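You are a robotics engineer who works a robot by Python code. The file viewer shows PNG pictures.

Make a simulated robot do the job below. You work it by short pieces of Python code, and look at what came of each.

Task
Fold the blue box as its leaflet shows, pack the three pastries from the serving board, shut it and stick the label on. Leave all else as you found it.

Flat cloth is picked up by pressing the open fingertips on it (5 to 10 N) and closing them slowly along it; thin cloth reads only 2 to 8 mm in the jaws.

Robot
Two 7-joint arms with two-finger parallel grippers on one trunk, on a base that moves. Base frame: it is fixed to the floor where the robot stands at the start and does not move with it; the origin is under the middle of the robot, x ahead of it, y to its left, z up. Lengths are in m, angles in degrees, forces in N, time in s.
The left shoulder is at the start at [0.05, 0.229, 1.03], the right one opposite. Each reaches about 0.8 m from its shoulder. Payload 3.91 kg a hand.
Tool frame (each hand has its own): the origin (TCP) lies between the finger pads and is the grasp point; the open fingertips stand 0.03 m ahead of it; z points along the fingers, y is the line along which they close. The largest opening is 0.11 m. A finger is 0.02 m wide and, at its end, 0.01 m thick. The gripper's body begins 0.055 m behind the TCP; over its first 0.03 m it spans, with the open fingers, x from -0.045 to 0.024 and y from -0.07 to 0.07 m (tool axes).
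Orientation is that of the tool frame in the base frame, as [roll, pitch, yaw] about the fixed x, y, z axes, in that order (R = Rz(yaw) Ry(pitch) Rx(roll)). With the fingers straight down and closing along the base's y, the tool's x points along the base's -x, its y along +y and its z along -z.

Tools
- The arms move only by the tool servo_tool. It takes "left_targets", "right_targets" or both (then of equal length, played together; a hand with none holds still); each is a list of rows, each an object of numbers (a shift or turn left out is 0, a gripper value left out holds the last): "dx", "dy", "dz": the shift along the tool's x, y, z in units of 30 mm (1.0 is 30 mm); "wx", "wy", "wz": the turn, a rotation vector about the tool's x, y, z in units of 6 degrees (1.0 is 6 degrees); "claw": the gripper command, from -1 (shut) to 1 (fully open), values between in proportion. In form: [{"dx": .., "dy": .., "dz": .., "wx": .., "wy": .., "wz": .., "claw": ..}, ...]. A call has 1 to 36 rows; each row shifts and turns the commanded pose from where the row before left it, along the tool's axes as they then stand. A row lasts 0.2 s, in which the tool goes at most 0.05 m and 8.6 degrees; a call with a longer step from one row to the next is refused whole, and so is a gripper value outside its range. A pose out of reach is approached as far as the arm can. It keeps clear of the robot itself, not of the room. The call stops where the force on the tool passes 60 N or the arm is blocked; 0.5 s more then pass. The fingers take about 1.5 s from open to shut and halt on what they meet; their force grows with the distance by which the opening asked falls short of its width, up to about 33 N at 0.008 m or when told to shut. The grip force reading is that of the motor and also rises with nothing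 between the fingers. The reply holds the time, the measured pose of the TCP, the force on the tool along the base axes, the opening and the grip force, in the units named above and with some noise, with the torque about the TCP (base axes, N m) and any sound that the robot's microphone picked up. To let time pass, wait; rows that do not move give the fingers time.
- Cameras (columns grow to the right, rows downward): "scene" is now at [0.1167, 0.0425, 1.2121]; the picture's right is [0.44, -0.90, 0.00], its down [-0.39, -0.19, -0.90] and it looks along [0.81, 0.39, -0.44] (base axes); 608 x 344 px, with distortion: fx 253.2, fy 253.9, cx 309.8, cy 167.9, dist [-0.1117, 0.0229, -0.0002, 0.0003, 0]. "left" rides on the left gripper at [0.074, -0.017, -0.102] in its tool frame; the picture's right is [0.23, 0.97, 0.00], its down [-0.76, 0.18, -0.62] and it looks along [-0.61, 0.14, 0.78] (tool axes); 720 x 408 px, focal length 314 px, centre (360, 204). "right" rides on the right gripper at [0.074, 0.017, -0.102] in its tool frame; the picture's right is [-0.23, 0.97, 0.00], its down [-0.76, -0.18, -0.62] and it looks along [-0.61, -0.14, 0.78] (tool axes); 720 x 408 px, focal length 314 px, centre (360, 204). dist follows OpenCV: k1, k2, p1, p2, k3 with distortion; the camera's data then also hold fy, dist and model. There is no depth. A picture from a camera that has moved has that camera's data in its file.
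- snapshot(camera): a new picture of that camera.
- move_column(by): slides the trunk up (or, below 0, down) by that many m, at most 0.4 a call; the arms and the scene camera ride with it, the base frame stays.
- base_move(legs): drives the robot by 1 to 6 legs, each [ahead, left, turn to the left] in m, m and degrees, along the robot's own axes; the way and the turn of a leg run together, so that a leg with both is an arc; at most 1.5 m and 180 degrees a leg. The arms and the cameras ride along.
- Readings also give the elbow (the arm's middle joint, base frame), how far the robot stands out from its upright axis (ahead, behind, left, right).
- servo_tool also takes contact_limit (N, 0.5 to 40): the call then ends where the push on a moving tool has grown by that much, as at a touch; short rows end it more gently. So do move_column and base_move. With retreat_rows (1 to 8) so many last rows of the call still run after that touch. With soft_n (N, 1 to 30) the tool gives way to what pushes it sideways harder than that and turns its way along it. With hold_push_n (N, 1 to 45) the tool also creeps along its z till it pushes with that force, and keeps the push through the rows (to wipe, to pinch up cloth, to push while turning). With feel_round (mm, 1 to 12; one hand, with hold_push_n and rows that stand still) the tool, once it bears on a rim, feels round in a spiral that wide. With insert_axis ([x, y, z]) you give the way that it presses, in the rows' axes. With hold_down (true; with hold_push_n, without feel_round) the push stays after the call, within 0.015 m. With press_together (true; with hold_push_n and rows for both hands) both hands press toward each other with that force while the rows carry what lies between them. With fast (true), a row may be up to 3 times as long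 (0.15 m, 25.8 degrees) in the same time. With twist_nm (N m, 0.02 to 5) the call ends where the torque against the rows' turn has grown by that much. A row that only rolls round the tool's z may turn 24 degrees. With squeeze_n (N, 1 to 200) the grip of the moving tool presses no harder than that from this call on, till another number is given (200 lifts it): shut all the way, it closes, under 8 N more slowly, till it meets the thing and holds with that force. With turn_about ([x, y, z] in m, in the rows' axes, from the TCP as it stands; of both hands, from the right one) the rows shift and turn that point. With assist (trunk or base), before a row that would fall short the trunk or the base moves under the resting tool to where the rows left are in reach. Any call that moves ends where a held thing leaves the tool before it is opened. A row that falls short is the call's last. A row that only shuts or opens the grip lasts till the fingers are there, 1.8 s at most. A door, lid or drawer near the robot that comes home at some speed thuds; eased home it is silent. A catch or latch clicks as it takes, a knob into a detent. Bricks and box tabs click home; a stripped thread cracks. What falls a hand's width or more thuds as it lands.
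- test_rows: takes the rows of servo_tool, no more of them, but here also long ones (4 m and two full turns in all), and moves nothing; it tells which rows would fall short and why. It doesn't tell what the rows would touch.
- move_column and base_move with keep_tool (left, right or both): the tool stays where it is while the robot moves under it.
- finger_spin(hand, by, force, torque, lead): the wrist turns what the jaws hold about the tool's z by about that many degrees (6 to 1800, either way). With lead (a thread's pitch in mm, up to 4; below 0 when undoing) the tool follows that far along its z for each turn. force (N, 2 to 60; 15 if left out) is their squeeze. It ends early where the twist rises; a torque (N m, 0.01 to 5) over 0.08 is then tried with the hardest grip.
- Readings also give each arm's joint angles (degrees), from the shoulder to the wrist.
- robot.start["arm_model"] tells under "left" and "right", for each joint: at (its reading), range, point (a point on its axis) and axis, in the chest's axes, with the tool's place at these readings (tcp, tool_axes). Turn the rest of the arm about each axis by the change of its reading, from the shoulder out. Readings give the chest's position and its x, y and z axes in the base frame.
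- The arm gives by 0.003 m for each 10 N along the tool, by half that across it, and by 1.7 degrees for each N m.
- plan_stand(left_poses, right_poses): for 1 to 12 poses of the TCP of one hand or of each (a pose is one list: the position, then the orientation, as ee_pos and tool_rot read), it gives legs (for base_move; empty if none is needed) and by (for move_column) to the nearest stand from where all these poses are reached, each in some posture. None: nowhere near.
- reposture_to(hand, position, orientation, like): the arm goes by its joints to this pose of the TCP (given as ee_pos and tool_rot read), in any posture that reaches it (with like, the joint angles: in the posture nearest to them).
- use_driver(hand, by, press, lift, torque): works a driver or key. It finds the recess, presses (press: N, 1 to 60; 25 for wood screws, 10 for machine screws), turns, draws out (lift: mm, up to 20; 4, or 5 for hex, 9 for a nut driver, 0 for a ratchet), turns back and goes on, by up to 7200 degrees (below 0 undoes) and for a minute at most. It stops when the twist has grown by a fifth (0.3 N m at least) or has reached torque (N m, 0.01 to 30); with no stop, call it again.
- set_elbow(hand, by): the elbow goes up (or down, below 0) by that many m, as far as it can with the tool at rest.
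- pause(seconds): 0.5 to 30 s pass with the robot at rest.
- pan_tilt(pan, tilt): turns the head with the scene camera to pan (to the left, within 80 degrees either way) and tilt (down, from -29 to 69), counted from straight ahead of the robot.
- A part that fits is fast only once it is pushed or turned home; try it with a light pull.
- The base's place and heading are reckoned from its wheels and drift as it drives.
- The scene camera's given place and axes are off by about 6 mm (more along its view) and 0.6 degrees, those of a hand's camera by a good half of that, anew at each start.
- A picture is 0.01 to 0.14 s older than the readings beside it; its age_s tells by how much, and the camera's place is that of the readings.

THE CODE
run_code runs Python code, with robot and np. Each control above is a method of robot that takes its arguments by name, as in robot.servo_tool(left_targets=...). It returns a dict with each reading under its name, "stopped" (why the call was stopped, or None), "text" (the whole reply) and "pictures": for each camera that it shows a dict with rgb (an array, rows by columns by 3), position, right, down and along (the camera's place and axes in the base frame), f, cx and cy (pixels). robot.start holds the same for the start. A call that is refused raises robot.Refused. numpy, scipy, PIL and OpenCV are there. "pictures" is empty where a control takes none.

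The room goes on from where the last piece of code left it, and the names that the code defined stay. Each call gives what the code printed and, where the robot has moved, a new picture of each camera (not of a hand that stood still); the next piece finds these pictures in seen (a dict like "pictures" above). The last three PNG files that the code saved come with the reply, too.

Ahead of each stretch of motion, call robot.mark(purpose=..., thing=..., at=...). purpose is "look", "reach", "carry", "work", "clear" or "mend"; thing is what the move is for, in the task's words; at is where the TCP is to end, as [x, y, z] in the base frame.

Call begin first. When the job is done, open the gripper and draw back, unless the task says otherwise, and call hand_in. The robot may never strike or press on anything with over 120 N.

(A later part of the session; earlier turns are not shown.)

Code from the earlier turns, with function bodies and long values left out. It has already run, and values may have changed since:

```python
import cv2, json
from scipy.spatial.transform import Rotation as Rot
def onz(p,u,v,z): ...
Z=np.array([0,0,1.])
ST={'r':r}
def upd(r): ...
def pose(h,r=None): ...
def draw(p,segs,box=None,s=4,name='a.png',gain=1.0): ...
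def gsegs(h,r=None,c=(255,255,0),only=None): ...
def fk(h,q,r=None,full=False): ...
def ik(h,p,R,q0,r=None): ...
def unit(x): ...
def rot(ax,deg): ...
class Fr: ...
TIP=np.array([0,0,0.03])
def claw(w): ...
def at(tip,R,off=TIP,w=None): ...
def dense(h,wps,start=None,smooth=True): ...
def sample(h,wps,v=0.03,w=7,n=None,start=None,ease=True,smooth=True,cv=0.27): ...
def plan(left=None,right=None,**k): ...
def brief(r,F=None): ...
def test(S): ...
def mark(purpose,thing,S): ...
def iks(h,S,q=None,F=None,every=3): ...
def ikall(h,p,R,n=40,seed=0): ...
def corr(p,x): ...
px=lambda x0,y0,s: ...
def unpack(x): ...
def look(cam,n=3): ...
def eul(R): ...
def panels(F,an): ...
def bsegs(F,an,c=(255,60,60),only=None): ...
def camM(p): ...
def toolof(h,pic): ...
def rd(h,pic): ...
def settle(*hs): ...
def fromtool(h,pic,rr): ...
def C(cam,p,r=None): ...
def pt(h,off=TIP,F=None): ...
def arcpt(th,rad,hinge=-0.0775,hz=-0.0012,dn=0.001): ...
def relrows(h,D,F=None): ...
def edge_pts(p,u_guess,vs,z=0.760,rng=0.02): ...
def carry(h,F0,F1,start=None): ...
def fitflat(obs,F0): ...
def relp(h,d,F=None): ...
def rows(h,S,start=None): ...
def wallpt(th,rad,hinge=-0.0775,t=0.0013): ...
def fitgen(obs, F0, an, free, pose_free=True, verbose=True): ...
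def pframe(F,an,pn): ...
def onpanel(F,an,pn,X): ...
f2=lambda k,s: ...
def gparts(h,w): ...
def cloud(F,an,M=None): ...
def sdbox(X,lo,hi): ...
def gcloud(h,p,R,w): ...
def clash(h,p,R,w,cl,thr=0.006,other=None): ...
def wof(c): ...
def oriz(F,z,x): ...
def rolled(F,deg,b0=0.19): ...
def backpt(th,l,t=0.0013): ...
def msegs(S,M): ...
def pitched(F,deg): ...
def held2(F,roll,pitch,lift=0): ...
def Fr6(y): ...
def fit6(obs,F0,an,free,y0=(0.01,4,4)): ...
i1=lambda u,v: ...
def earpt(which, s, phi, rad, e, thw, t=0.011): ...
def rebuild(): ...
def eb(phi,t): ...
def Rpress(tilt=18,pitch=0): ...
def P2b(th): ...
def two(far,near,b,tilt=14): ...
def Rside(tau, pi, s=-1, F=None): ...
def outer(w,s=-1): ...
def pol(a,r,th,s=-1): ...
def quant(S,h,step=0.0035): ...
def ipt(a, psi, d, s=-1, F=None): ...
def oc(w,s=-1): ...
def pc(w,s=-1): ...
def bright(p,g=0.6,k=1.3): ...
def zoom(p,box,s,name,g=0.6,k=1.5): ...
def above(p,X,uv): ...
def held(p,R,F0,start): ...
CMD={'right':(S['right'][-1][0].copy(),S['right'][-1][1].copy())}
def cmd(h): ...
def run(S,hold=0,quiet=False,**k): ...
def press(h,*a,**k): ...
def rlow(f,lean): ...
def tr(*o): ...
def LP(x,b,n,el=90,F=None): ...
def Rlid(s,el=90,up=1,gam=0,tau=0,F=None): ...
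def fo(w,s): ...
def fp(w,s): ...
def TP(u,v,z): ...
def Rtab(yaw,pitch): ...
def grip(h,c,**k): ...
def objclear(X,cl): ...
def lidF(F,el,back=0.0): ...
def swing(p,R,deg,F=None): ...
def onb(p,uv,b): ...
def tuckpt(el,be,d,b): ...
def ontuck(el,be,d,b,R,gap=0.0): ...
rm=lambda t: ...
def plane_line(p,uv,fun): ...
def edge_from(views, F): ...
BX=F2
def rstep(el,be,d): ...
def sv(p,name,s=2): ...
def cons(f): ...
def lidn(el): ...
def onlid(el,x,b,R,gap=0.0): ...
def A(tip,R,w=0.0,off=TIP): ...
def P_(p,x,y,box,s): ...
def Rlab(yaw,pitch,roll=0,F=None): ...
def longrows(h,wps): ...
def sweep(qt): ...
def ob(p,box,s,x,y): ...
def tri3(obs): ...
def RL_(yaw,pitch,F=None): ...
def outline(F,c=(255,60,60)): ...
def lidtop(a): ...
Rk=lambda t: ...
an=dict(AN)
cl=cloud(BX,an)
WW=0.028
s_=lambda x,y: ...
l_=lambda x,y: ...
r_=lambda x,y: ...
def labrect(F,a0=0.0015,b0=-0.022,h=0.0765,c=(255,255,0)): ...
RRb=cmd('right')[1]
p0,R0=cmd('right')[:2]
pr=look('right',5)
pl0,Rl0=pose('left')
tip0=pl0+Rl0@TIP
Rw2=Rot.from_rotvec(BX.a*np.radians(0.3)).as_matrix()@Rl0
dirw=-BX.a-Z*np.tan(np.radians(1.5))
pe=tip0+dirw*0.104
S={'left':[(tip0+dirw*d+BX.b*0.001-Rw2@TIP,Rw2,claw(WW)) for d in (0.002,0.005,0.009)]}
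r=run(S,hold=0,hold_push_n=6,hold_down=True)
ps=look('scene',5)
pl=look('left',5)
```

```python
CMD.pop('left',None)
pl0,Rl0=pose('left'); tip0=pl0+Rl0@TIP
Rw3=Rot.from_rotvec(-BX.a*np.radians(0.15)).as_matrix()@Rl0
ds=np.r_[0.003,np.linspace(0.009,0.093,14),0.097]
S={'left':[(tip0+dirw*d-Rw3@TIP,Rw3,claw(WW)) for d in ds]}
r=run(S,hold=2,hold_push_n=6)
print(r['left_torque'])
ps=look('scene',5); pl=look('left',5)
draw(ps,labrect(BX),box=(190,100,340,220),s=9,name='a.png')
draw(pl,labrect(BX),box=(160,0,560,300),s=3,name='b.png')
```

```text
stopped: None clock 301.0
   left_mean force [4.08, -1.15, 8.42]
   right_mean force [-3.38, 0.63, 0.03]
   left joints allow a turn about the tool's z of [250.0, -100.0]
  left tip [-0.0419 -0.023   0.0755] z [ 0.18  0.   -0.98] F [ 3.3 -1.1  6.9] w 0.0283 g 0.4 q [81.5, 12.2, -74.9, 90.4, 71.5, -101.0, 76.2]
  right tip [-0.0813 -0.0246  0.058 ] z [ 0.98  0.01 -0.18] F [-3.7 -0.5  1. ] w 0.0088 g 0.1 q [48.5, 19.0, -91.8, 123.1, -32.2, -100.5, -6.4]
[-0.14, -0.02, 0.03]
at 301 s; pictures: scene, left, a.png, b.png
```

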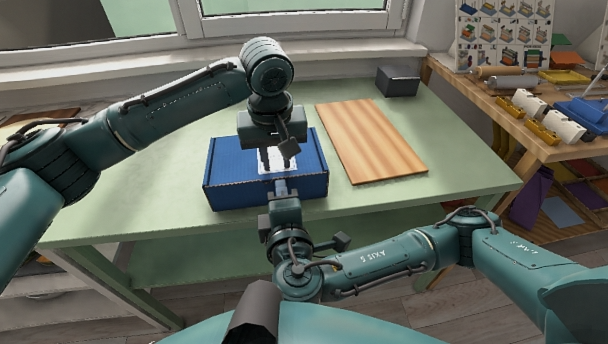

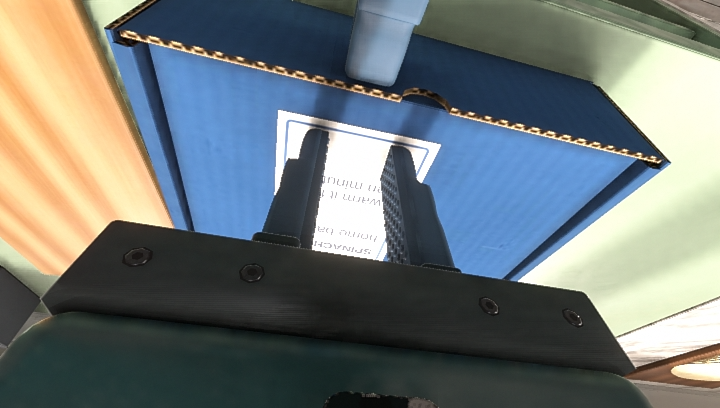

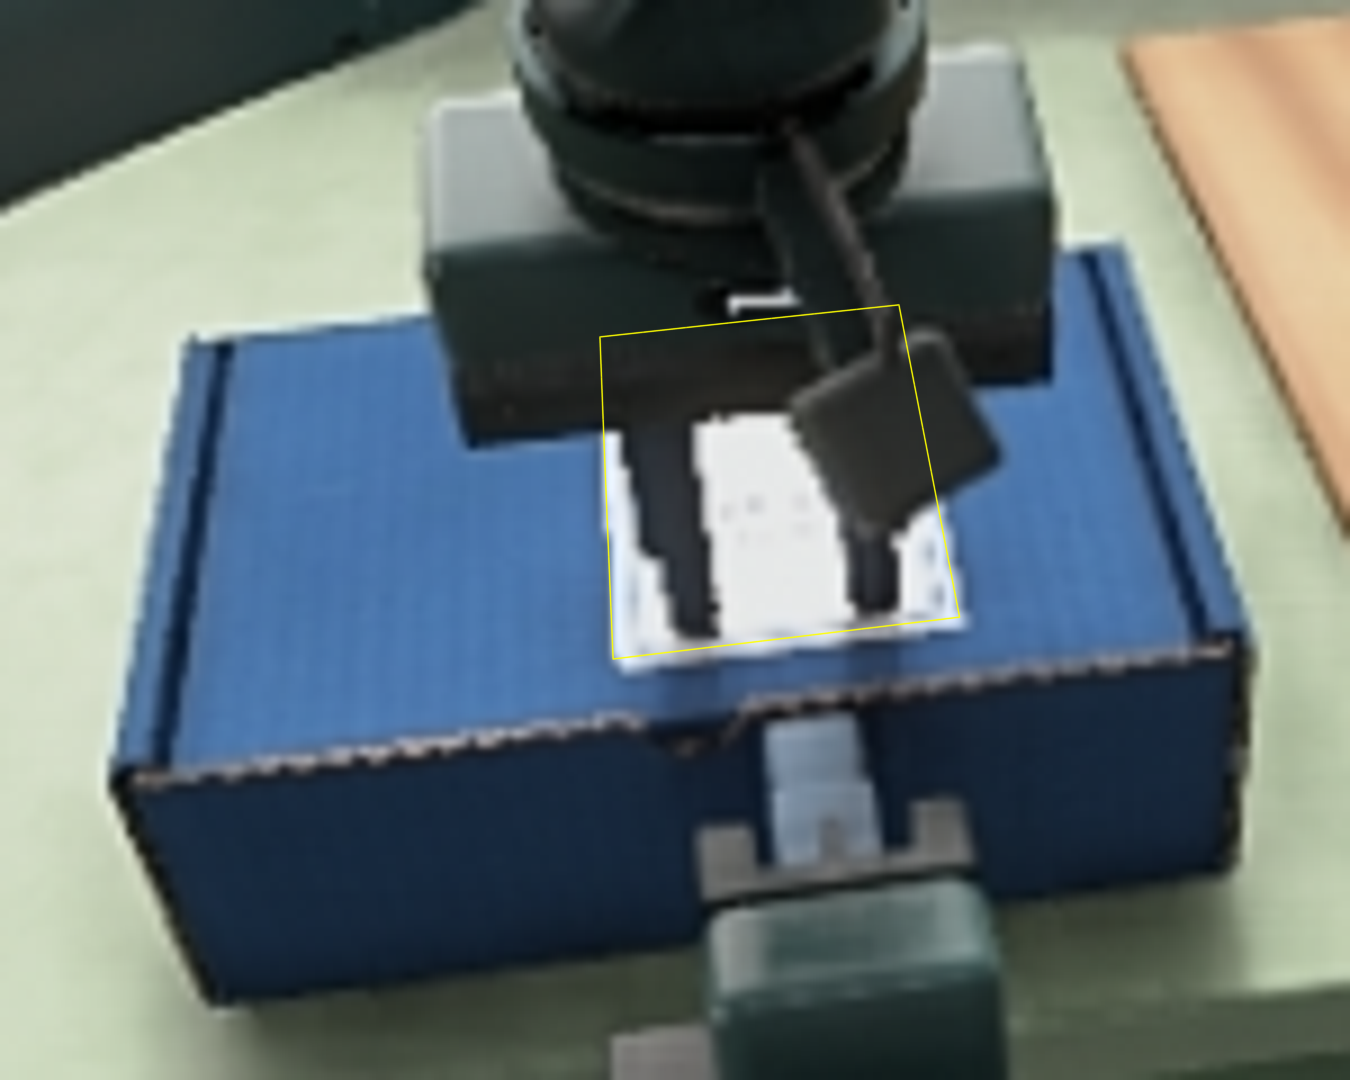

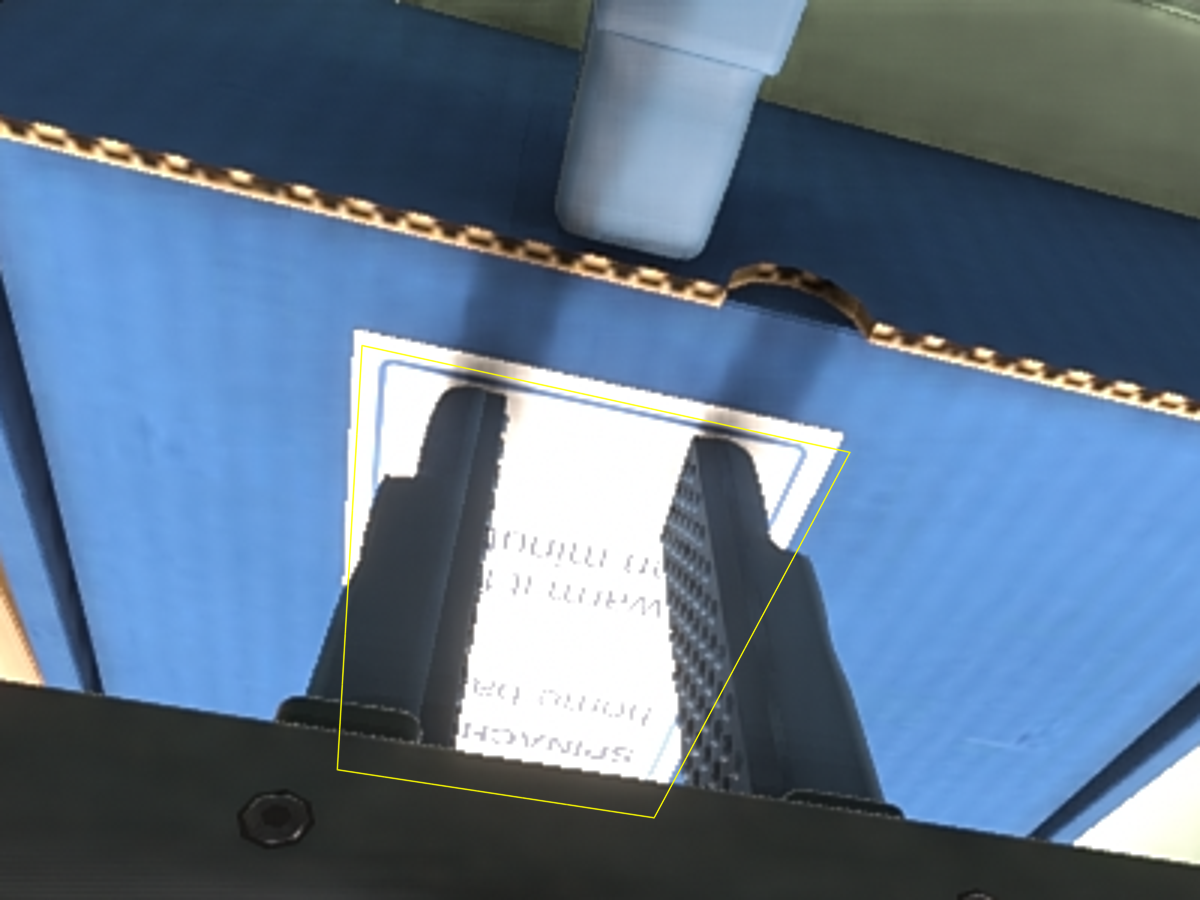

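```python
CMD.pop('left',None)
pl0,Rl0=pose('left'); tl=BX.inv(pl0+Rl0@TIP); print(tl)
L=[((tl[0],tl[1],tl[2]),WW),((tl[0],tl[1],tl[2]+0.002),WW),((tl[0],tl[1],tl[2]+0.008),WW),((tl[0],tl[1]+0.001,tl[2]+0.02),WW),((-0.043,-0.016,0.114),0.04),((-0.046,-0.002,0.135),0.055),((-0.050,0.020,0.155),0.07),((-0.055,0.045,0.172),0.085),((-0.060,0.070,0.184),0.10),((-0.063,0.090,0.190),0.11),((-0.064,0.100,0.192),0.11)]
Rr=[((-0.084,-0.024,0.057),0.008),((-0.091,-0.025,0.058),0.008),((-0.100,-0.029,0.063),0.008),((-0.108,-0.040,0.075),0.015),((-0.113,-0.058,0.093),0.03),((-0.116,-0.080,0.114),0.045),((-0.118,-0.104,0.134),0.06),((-0.119,-0.128,0.152),0.075),((-0.120,-0.150,0.166),0.09),((-0.120,-0.167,0.175),0.105),((-0.120,-0.175,0.178),0.11)]
S={'left':[(BX.P(*p)-Rl0@TIP,Rl0,min(1,claw(w))) for p,w in L],'right':[(BX.P(*p)-RRb@TIP,RRb,min(1,claw(w))) for p,w in Rr]}
an['front']=90; cl=cloud(BX,an)
for (p,R,c),(p2,R2,c2) in zip(S['left'],S['right']):
    print(clash('left',p,R,wof(c),cl,0.015,other=gcloud('right',p2,R2,wof(c2))),'|',clash('right',p2,R2,wof(c2),cl,0.015), gcloud('right',p2,R2,wof(c2))[:,2].min().round(3))
test(S)
```

```text
[-0.0419 -0.023   0.0755]
{'tip/lid': -2} | {'tip/front': 2, 'tip/tuck': 5, 'tip/lid': 7} 0.78
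{'tip/lid': 0} | {'tip/front': 8, 'tip/lid': 13, 'tip/tuck': 12} 0.781
{'tip/lid': 6} | {} 0.786
{} | {} 0.798
{} | {} 0.816
{} | {} 0.837
{} | {} 0.857
{} | {} 0.868
{} | {} 0.874
{} | {} 0.876
{} | {} 0.877
right hand would fall short: row 7, 8, 9, 10, 11 (row 7: joint 4 at its end (1 is at the shoulder); short by 0.014 m and 0.0 degrees; the last pose is in reach with the trunk moved by 0.15 m; with assist the robot looks for a place from which the rows are in reach)
at 301 s; pictures: scene
```

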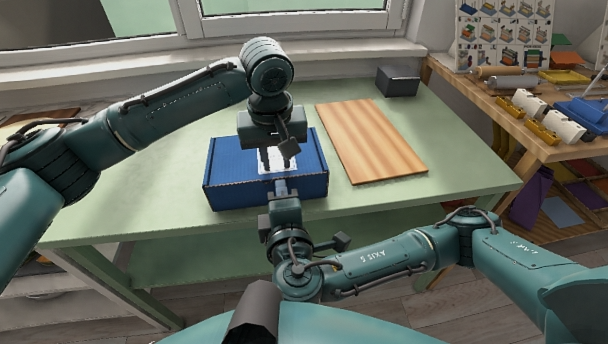

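```python
Rr=[((-0.084,-0.024,0.057),0.008),((-0.091,-0.025,0.058),0.008),((-0.099,-0.030,0.062),0.008),((-0.103,-0.046,0.072),0.015),((-0.102,-0.072,0.087),0.03),((-0.098,-0.104,0.104),0.045),((-0.090,-0.138,0.121),0.06),((-0.080,-0.172,0.136),0.075),((-0.069,-0.204,0.148),0.09),((-0.060,-0.230,0.156),0.105),((-0.056,-0.242,0.159),0.11)]
S['right']=[(BX.P(*p)-RRb@TIP,RRb,min(1,claw(w))) for p,w in Rr]
for (p,R,c),(p2,R2,c2) in zip(S['left'],S['right']):
    print(clash('left',p,R,wof(c),cl,0.015,other=gcloud('right',p2,R2,wof(c2))),'|',clash('right',p2,R2,wof(c2),cl,0.02), gcloud('right',p2,R2,wof(c2))[:,2].min().round(3))
test(S)
```

```text
{'tip/lid': -2} | {'tip/front': 2, 'tip/tuck': 5, 'tip/lid': 7} 0.78
{'tip/lid': 0} | {'tip/front': 8, 'tip/tuck': 12, 'tip/lid': 13} 0.781
{'tip/lid': 6} | {'tip/front': 16} 0.785
{} | {} 0.795
{} | {} 0.81
{} | {} 0.827
{} | {} 0.844
{} | {} 0.852
{} | {} 0.856
{} | {} 0.857
{} | {} 0.858
right hand would fall short: row 8, 9, 10 (row 8: joint 4 at its end (1 is at the shoulder); short by 0.039 m and 0.0 degrees; the last pose is in reach with the trunk moved by 0.05 m; with assist the robot looks for a place from which the rows are in reach)
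at 301 s; pictures: scene
```

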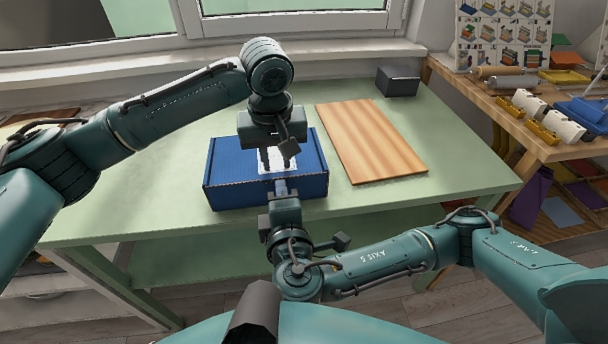

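```python
Rr=[((-0.084,-0.024,0.057),0.008,11),((-0.091,-0.025,0.058),0.008,11),((-0.099,-0.030,0.061),0.008,12),((-0.104,-0.046,0.067),0.015,15),((-0.104,-0.072,0.076),0.03,19),((-0.102,-0.104,0.087),0.045,23),((-0.098,-0.138,0.098),0.06,27),((-0.092,-0.172,0.109),0.075,31),((-0.085,-0.204,0.118),0.09,34),((-0.079,-0.230,0.125),0.105,36),((-0.076,-0.242,0.128),0.11,37)]
S['right']=[(BX.P(*p)-RL_(0.5,pi,F=BX)@TIP,RL_(0.5,pi,F=BX),min(1,claw(w))) for p,w,pi in Rr]
for (p,R,c),(p2,R2,c2) in zip(S['left'],S['right']):
    print(clash('left',p,R,wof(c),cl,0.015,other=gcloud('right',p2,R2,wof(c2))),'|',clash('right',p2,R2,wof(c2),cl,0.02), gcloud('right',p2,R2,wof(c2))[:,2].min().round(3))
test(S)
```

```text
{'tip/lid': -2} | {'tip/front': 1, 'tip/tuck': 5, 'tip/lid': 7} 0.781
{'tip/lid': 0} | {'tip/front': 8, 'tip/tuck': 12, 'tip/lid': 13} 0.782
{'tip/lid': 6} | {'tip/front': 16} 0.786
{} | {} 0.797
{} | {} 0.813
{} | {} 0.82
{} | {} 0.825
{} | {} 0.831
{} | {} 0.835
{} | {} 0.837
{} | {} 0.839
right hand would fall short: row 7, 8, 9, 10, 11 (row 7: joint 4 at its end (1 is at the shoulder); short by 0.013 m and 1.0 degrees; another posture of the arm reaches the last pose; with assist the robot looks for a place from which the rows are in reach)
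at 301 s; pictures: scene
```

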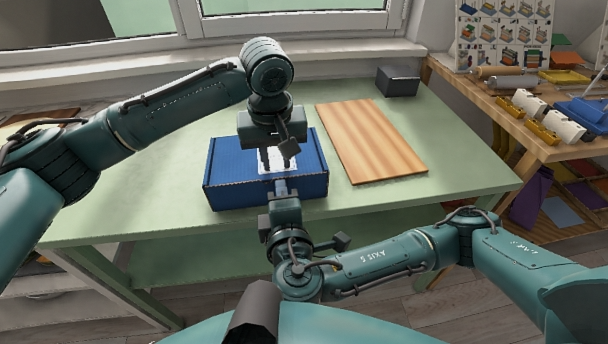

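```python
qn=np.array(ST['r']['right_joint angles'])
def q4s(rows_):
    q=qn.copy(); out=[]
    for p,R,c in rows_:
        q=ik('right',p,R,q)[0]; out.append(round(q[3]))
    return out
print(q4s(S['right']))
cands={'low':[((-0.084,-0.024,0.057),0.008,11,0),((-0.091,-0.025,0.058),0.008,11,0),((-0.098,-0.031,0.059),0.008,11,0),((-0.100,-0.048,0.061),0.008,11,-2),((-0.100,-0.076,0.063),0.02,11,-5),((-0.099,-0.110,0.066),0.035,11,-10),((-0.095,-0.148,0.071),0.05,11,-16),((-0.086,-0.186,0.078),0.065,11,-22),((-0.074,-0.220,0.088),0.08,12,-27),((-0.063,-0.246,0.098),0.095,13,-30),((-0.058,-0.258,0.104),0.11,14,-31)],
 'up':[((-0.084,-0.024,0.057),0.008,11,0),((-0.091,-0.025,0.058),0.008,11,0),((-0.098,-0.029,0.063),0.008,11,-1),((-0.102,-0.040,0.075),0.015,12,-3),((-0.103,-0.058,0.092),0.03,13,-7),((-0.102,-0.081,0.111),0.045,14,-12),((-0.100,-0.107,0.129),0.06,15,-18),((-0.098,-0.133,0.145),0.075,16,-24),((-0.097,-0.156,0.157),0.09,17,-29),((-0.096,-0.173,0.165),0.105,18,-33),((-0.096,-0.181,0.168),0.11,18,-35)]}
SS={}
for k,Rr in cands.items():
    rr=[(BX.P(*p)-RL_(0.5+y,pi,F=BX)@TIP,RL_(0.5+y,pi,F=BX),min(1,claw(w))) for p,w,pi,y in Rr]
    print(k,q4s(rr)); SS[k]={'left':S['left'],'right':rr}; test(SS[k])
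    print([(clash('right',p2,R2,wof(c2),cl,0.015),gcloud('right',p2,R2,wof(c2))[:,2].min().round(3)) for p2,R2,c2 in rr][2:])
```

```text
[123, 125, 127, 131, 137, 141, 144, 144, 144, 144, 143]
low [123, 125, 126, 128, 131, 132, 134, 134, 134, 133, 133]
every row is in reach
[({}, np.float64(0.783)), ({}, np.float64(0.785)), ({}, np.float64(0.787)), ({}, np.float64(0.79)), ({}, np.float64(0.795)), ({}, np.float64(0.799)), ({}, np.float64(0.802)), ({}, np.float64(0.804)), ({}, np.float64(0.803))]
up [123, 125, 126, 129, 131, 133, 134, 134, 135, 134, 134]
every row is in reach
[({}, np.float64(0.787)), ({}, np.float64(0.8)), ({}, np.float64(0.819)), ({}, np.float64(0.84)), ({}, np.float64(0.853)), ({}, np.float64(0.862)), ({}, np.float64(0.867)), ({}, np.float64(0.868)), ({}, np.float64(0.869))]
at 301 s; pictures: scene
```

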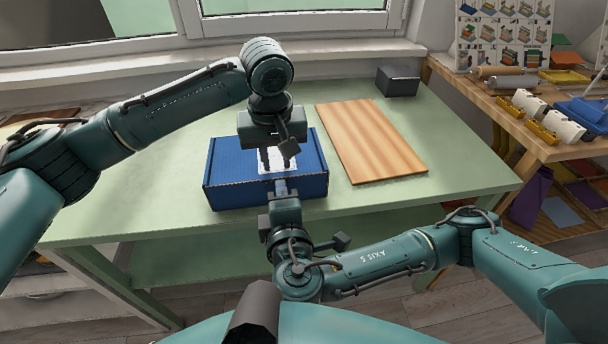

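```python
S=SS['up']
bad=[clash('left',p,R,wof(c),{},0.025,other=gcloud('right',p2,R2,wof(c2))) for (p,R,c),(p2,R2,c2) in zip(S['left'],S['right'])]
print(bad)
if not any(bad):
    mark('clear','blue box',{'left':S['left']})
    r=run(S,hold=2)
    ps=look('scene',5); pl=look('left',5); pr=look('right',5)
    draw(ps,[],box=(190,100,340,220),s=9,name='a.png')
    sv(pl,'l.png',2)
```

```text
[{}, {}, {}, {}, {}, {}, {}, {}, {}, {}, {}]
stopped: None clock 303.7
   left_mean force [-0.4, -0.01, 0.49]
   right_mean force [0.2, -0.11, -0.17]
   left joints allow a turn about the tool's z of [240.0, -100.0]
   right joints allow a turn about the tool's z of [50.0, -110.0]
  left tip [-0.063   0.1009  0.1924] z [ 0.17  0.   -0.99] F [0.5 0.3 1.1] w 0.1099 g 0.1 q [101.4, 33.8, -78.0, 102.8, 94.2, -102.8, 71.8]
  right tip [-0.0964 -0.1827  0.1684] z [ 0.78 -0.54 -0.31] F [ 0.1 -0.8  0.1] w 0.1097 g 0.0 q [26.7, 1.8, -46.7, 134.0, -56.8, -115.3, -54.2]
at 304 s; pictures: scene, right, left, a.png, l.png
```

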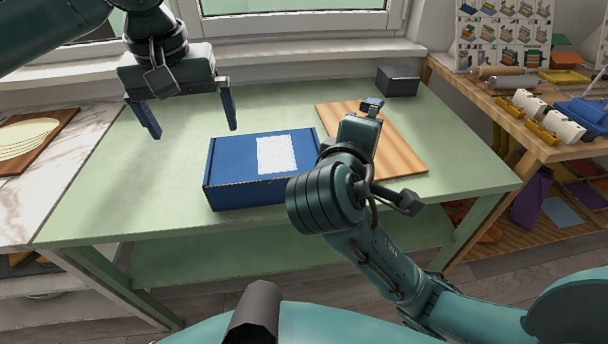

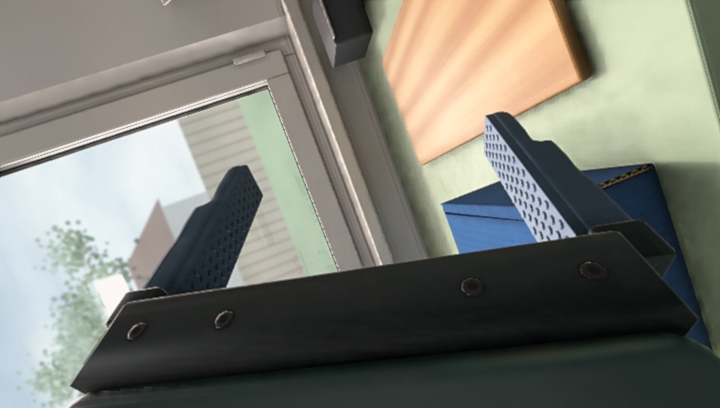

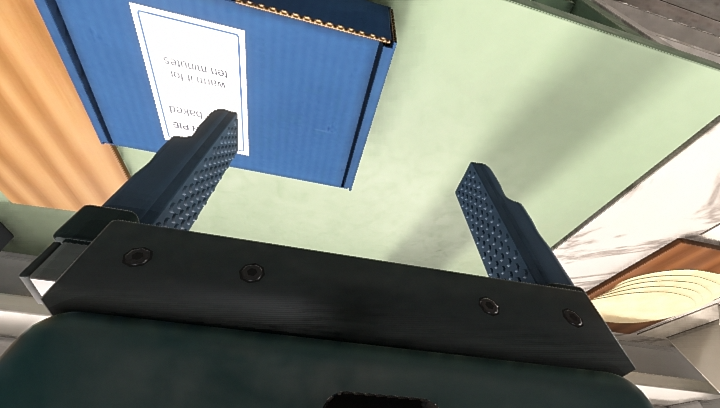

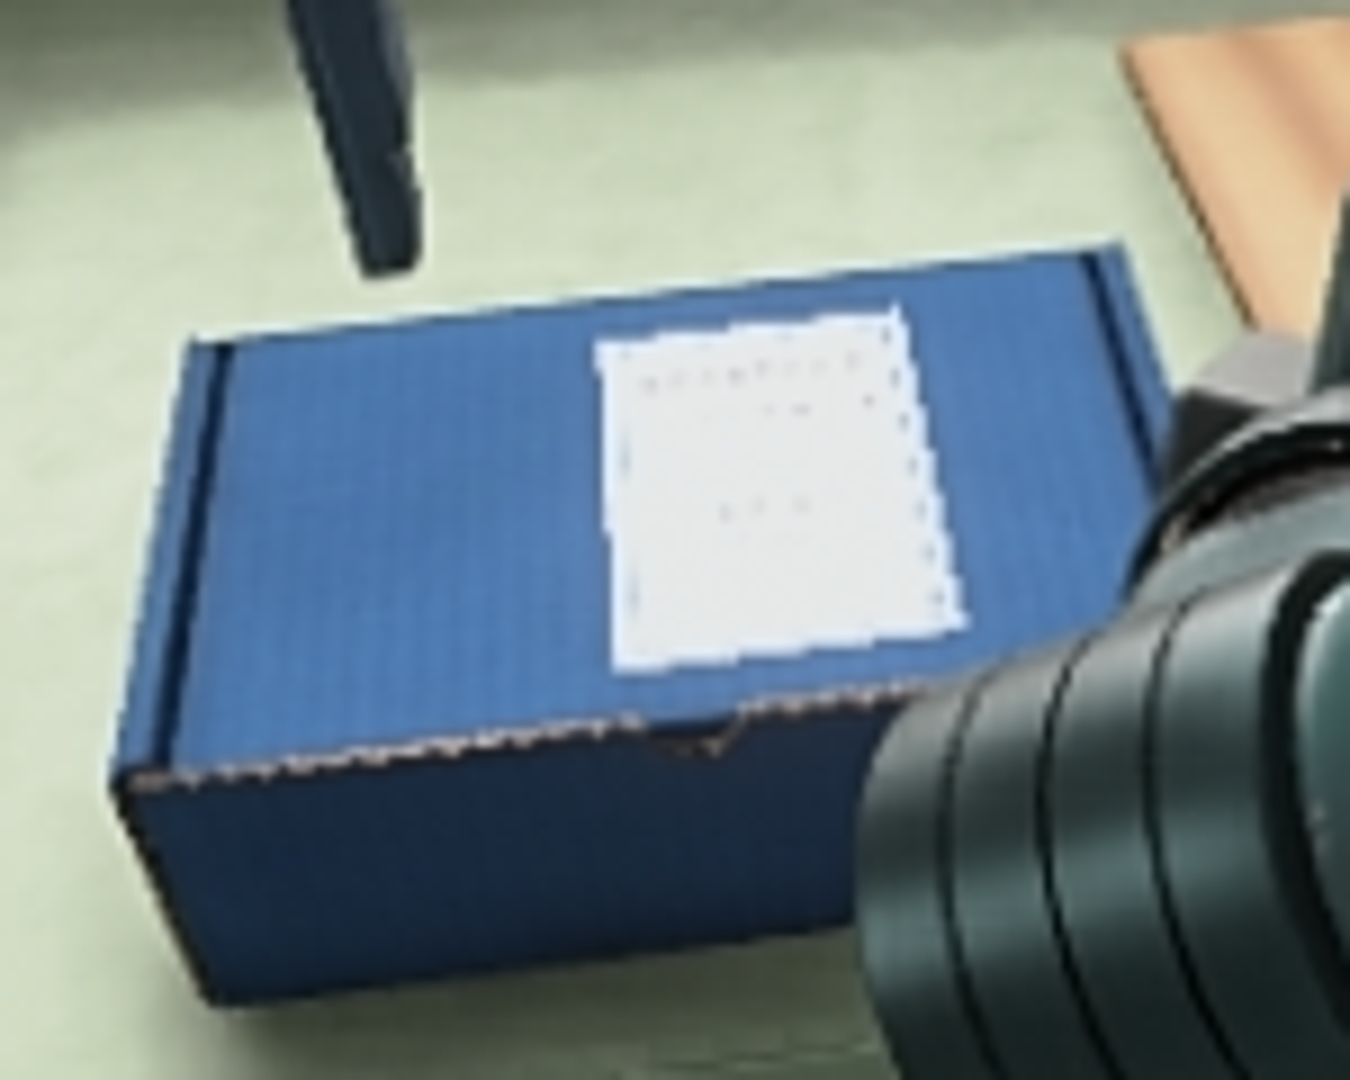

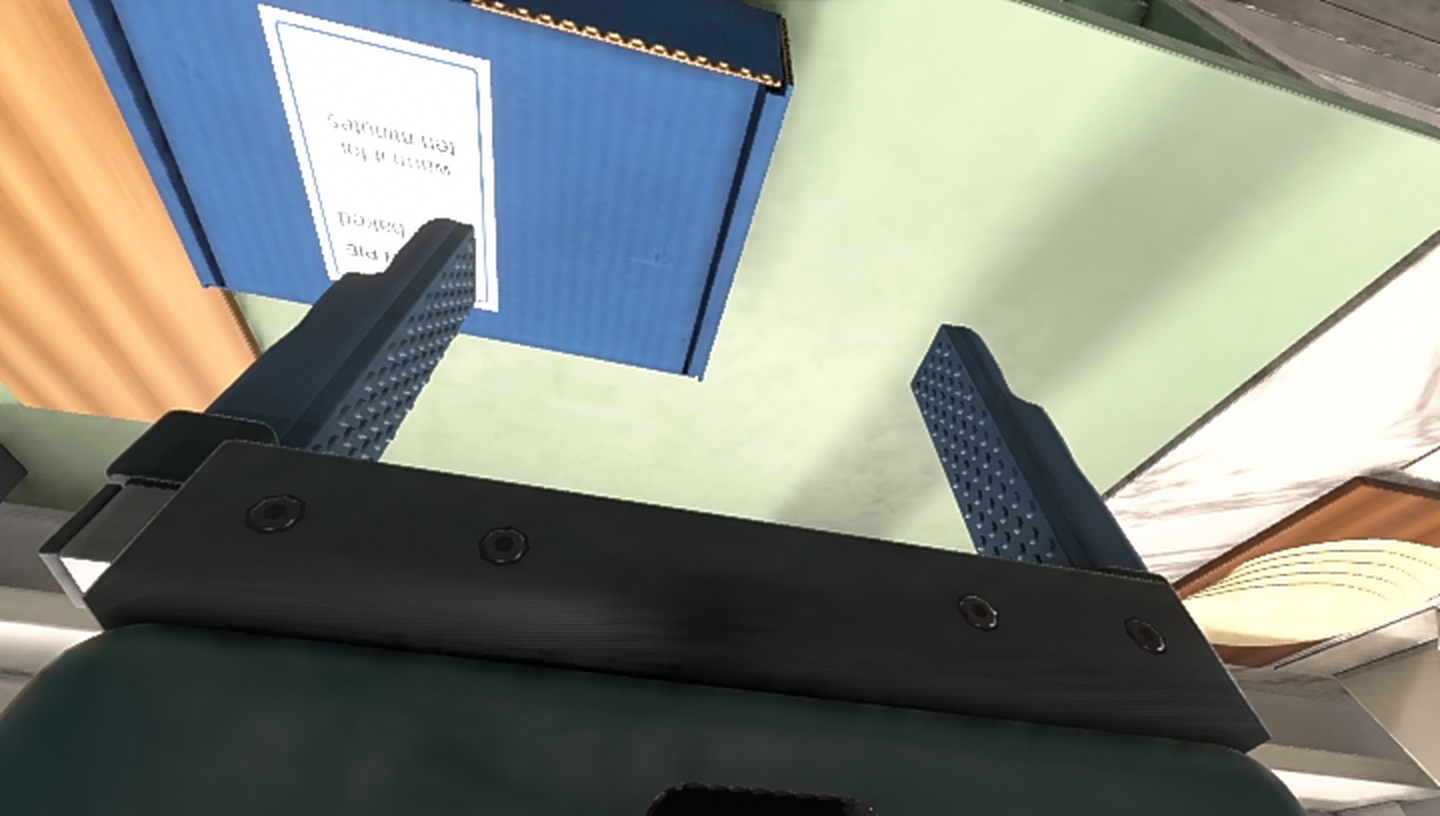

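```python
before=pl
r=robot.pause(seconds=5); upd(r)
pl=look('left',5); ps=look('scene',5)
g=lambda p:cv2.cvtColor(np.clip(p['rgb'],0,255).astype(np.uint8),cv2.COLOR_RGB2GRAY).astype(np.float32)
for nm,(x0,y0,x1,y1) in {'front wall':(240,0,400,70),'label':(120,0,260,100),'back corner':(300,150,380,200)}.items():
    print(nm,np.round(cv2.phaseCorrelate(g(before)[y0:y1,x0:x1].copy(),g(pl)[y0:y1,x0:x1].copy())[0],2))
l2=lambda x,y:(pl,x/2-0.5,y/2-0.5)
for k,(x,y,h) in {'label nearR':(258,4,0.075),'label nearL':(490,60,0.075),'label farL':(498,311,0.078),'lid backL':(683,376,0.078),'lid backR':(226,288,0.078),'lid frontL':(758,88,0.075)}.items():
    print(k,BX.inv(onz(*l2(x,y),0.7625+h)).round(4))
draw(pl,[],box=(20,0,420,210),s=3,name='a.png')
sv(ps,'s.png',2)
```

```text
front wall [0.11 0.15]
label [-0.03  0.12]
back corner [-0.16  0.17]
label nearR [-0.0591 -0.0592  0.075 ]
label nearL [-0.0601  0.0164  0.075 ]
label farL [0.0533 0.0172 0.078 ]
lid backL [0.0733 0.1114 0.078 ]
lid backR [ 0.072  -0.1081  0.078 ]
lid frontL [-0.0739  0.1105  0.075 ]
at 309 s; pictures: scene, a.png, s.png
```

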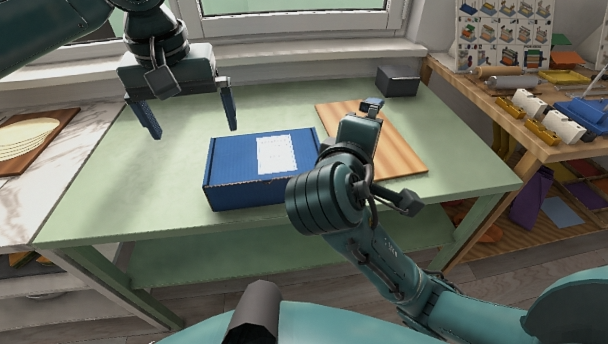

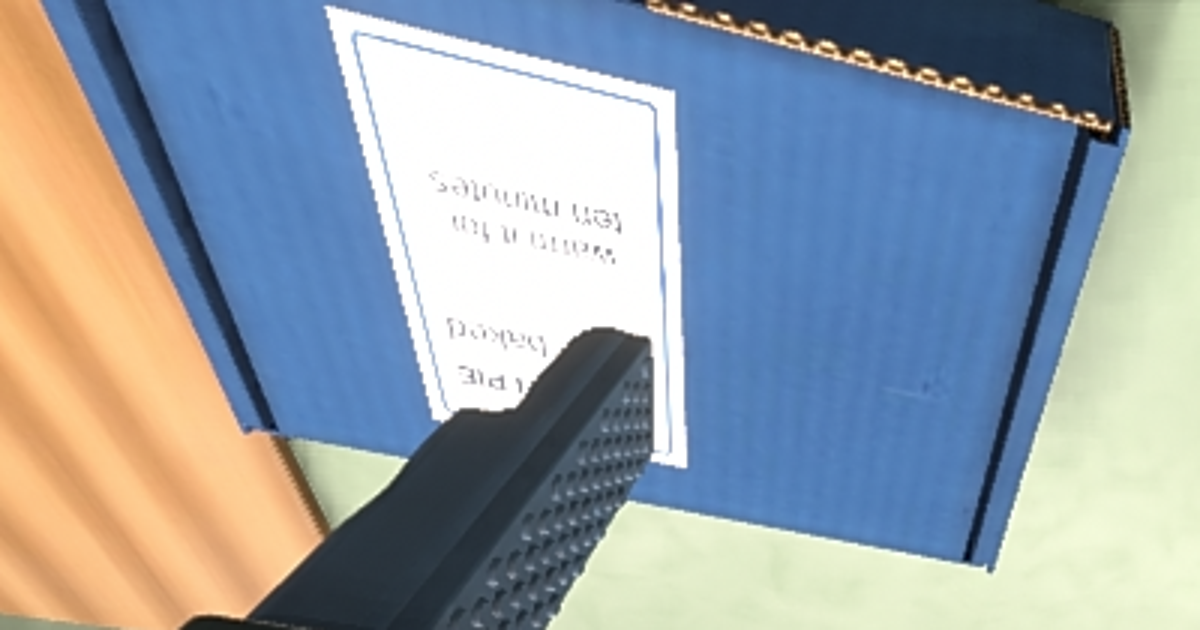

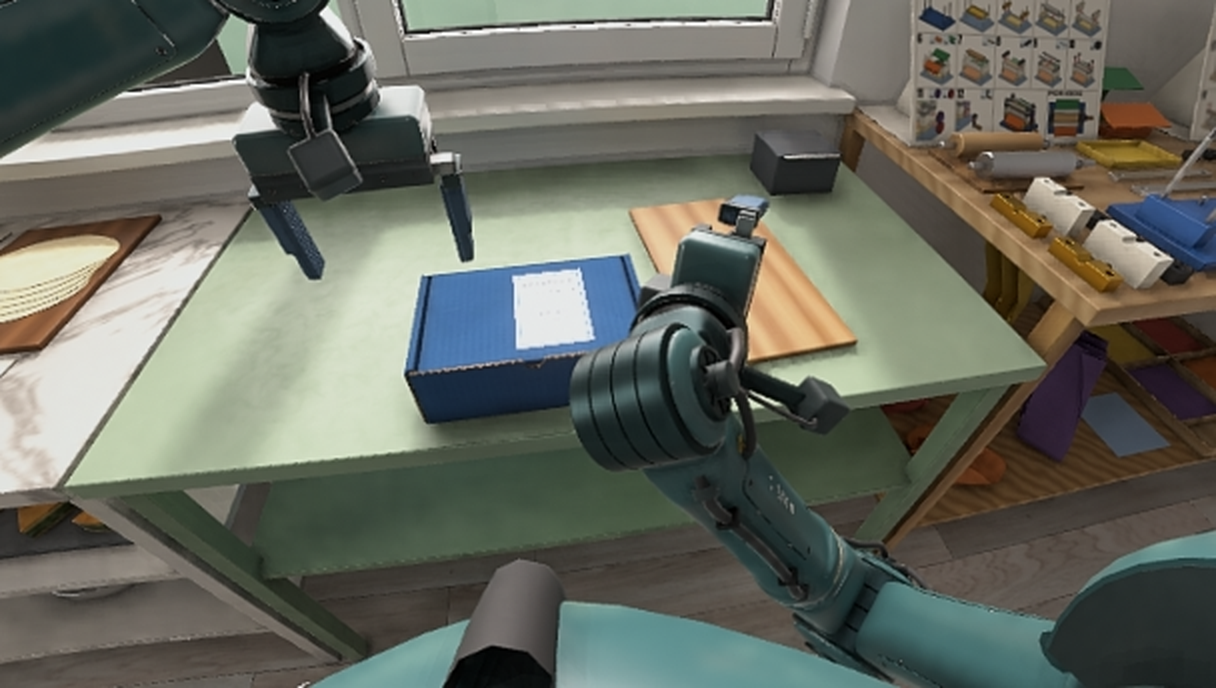

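Request:
hand_in()

```text
Handed in.
```

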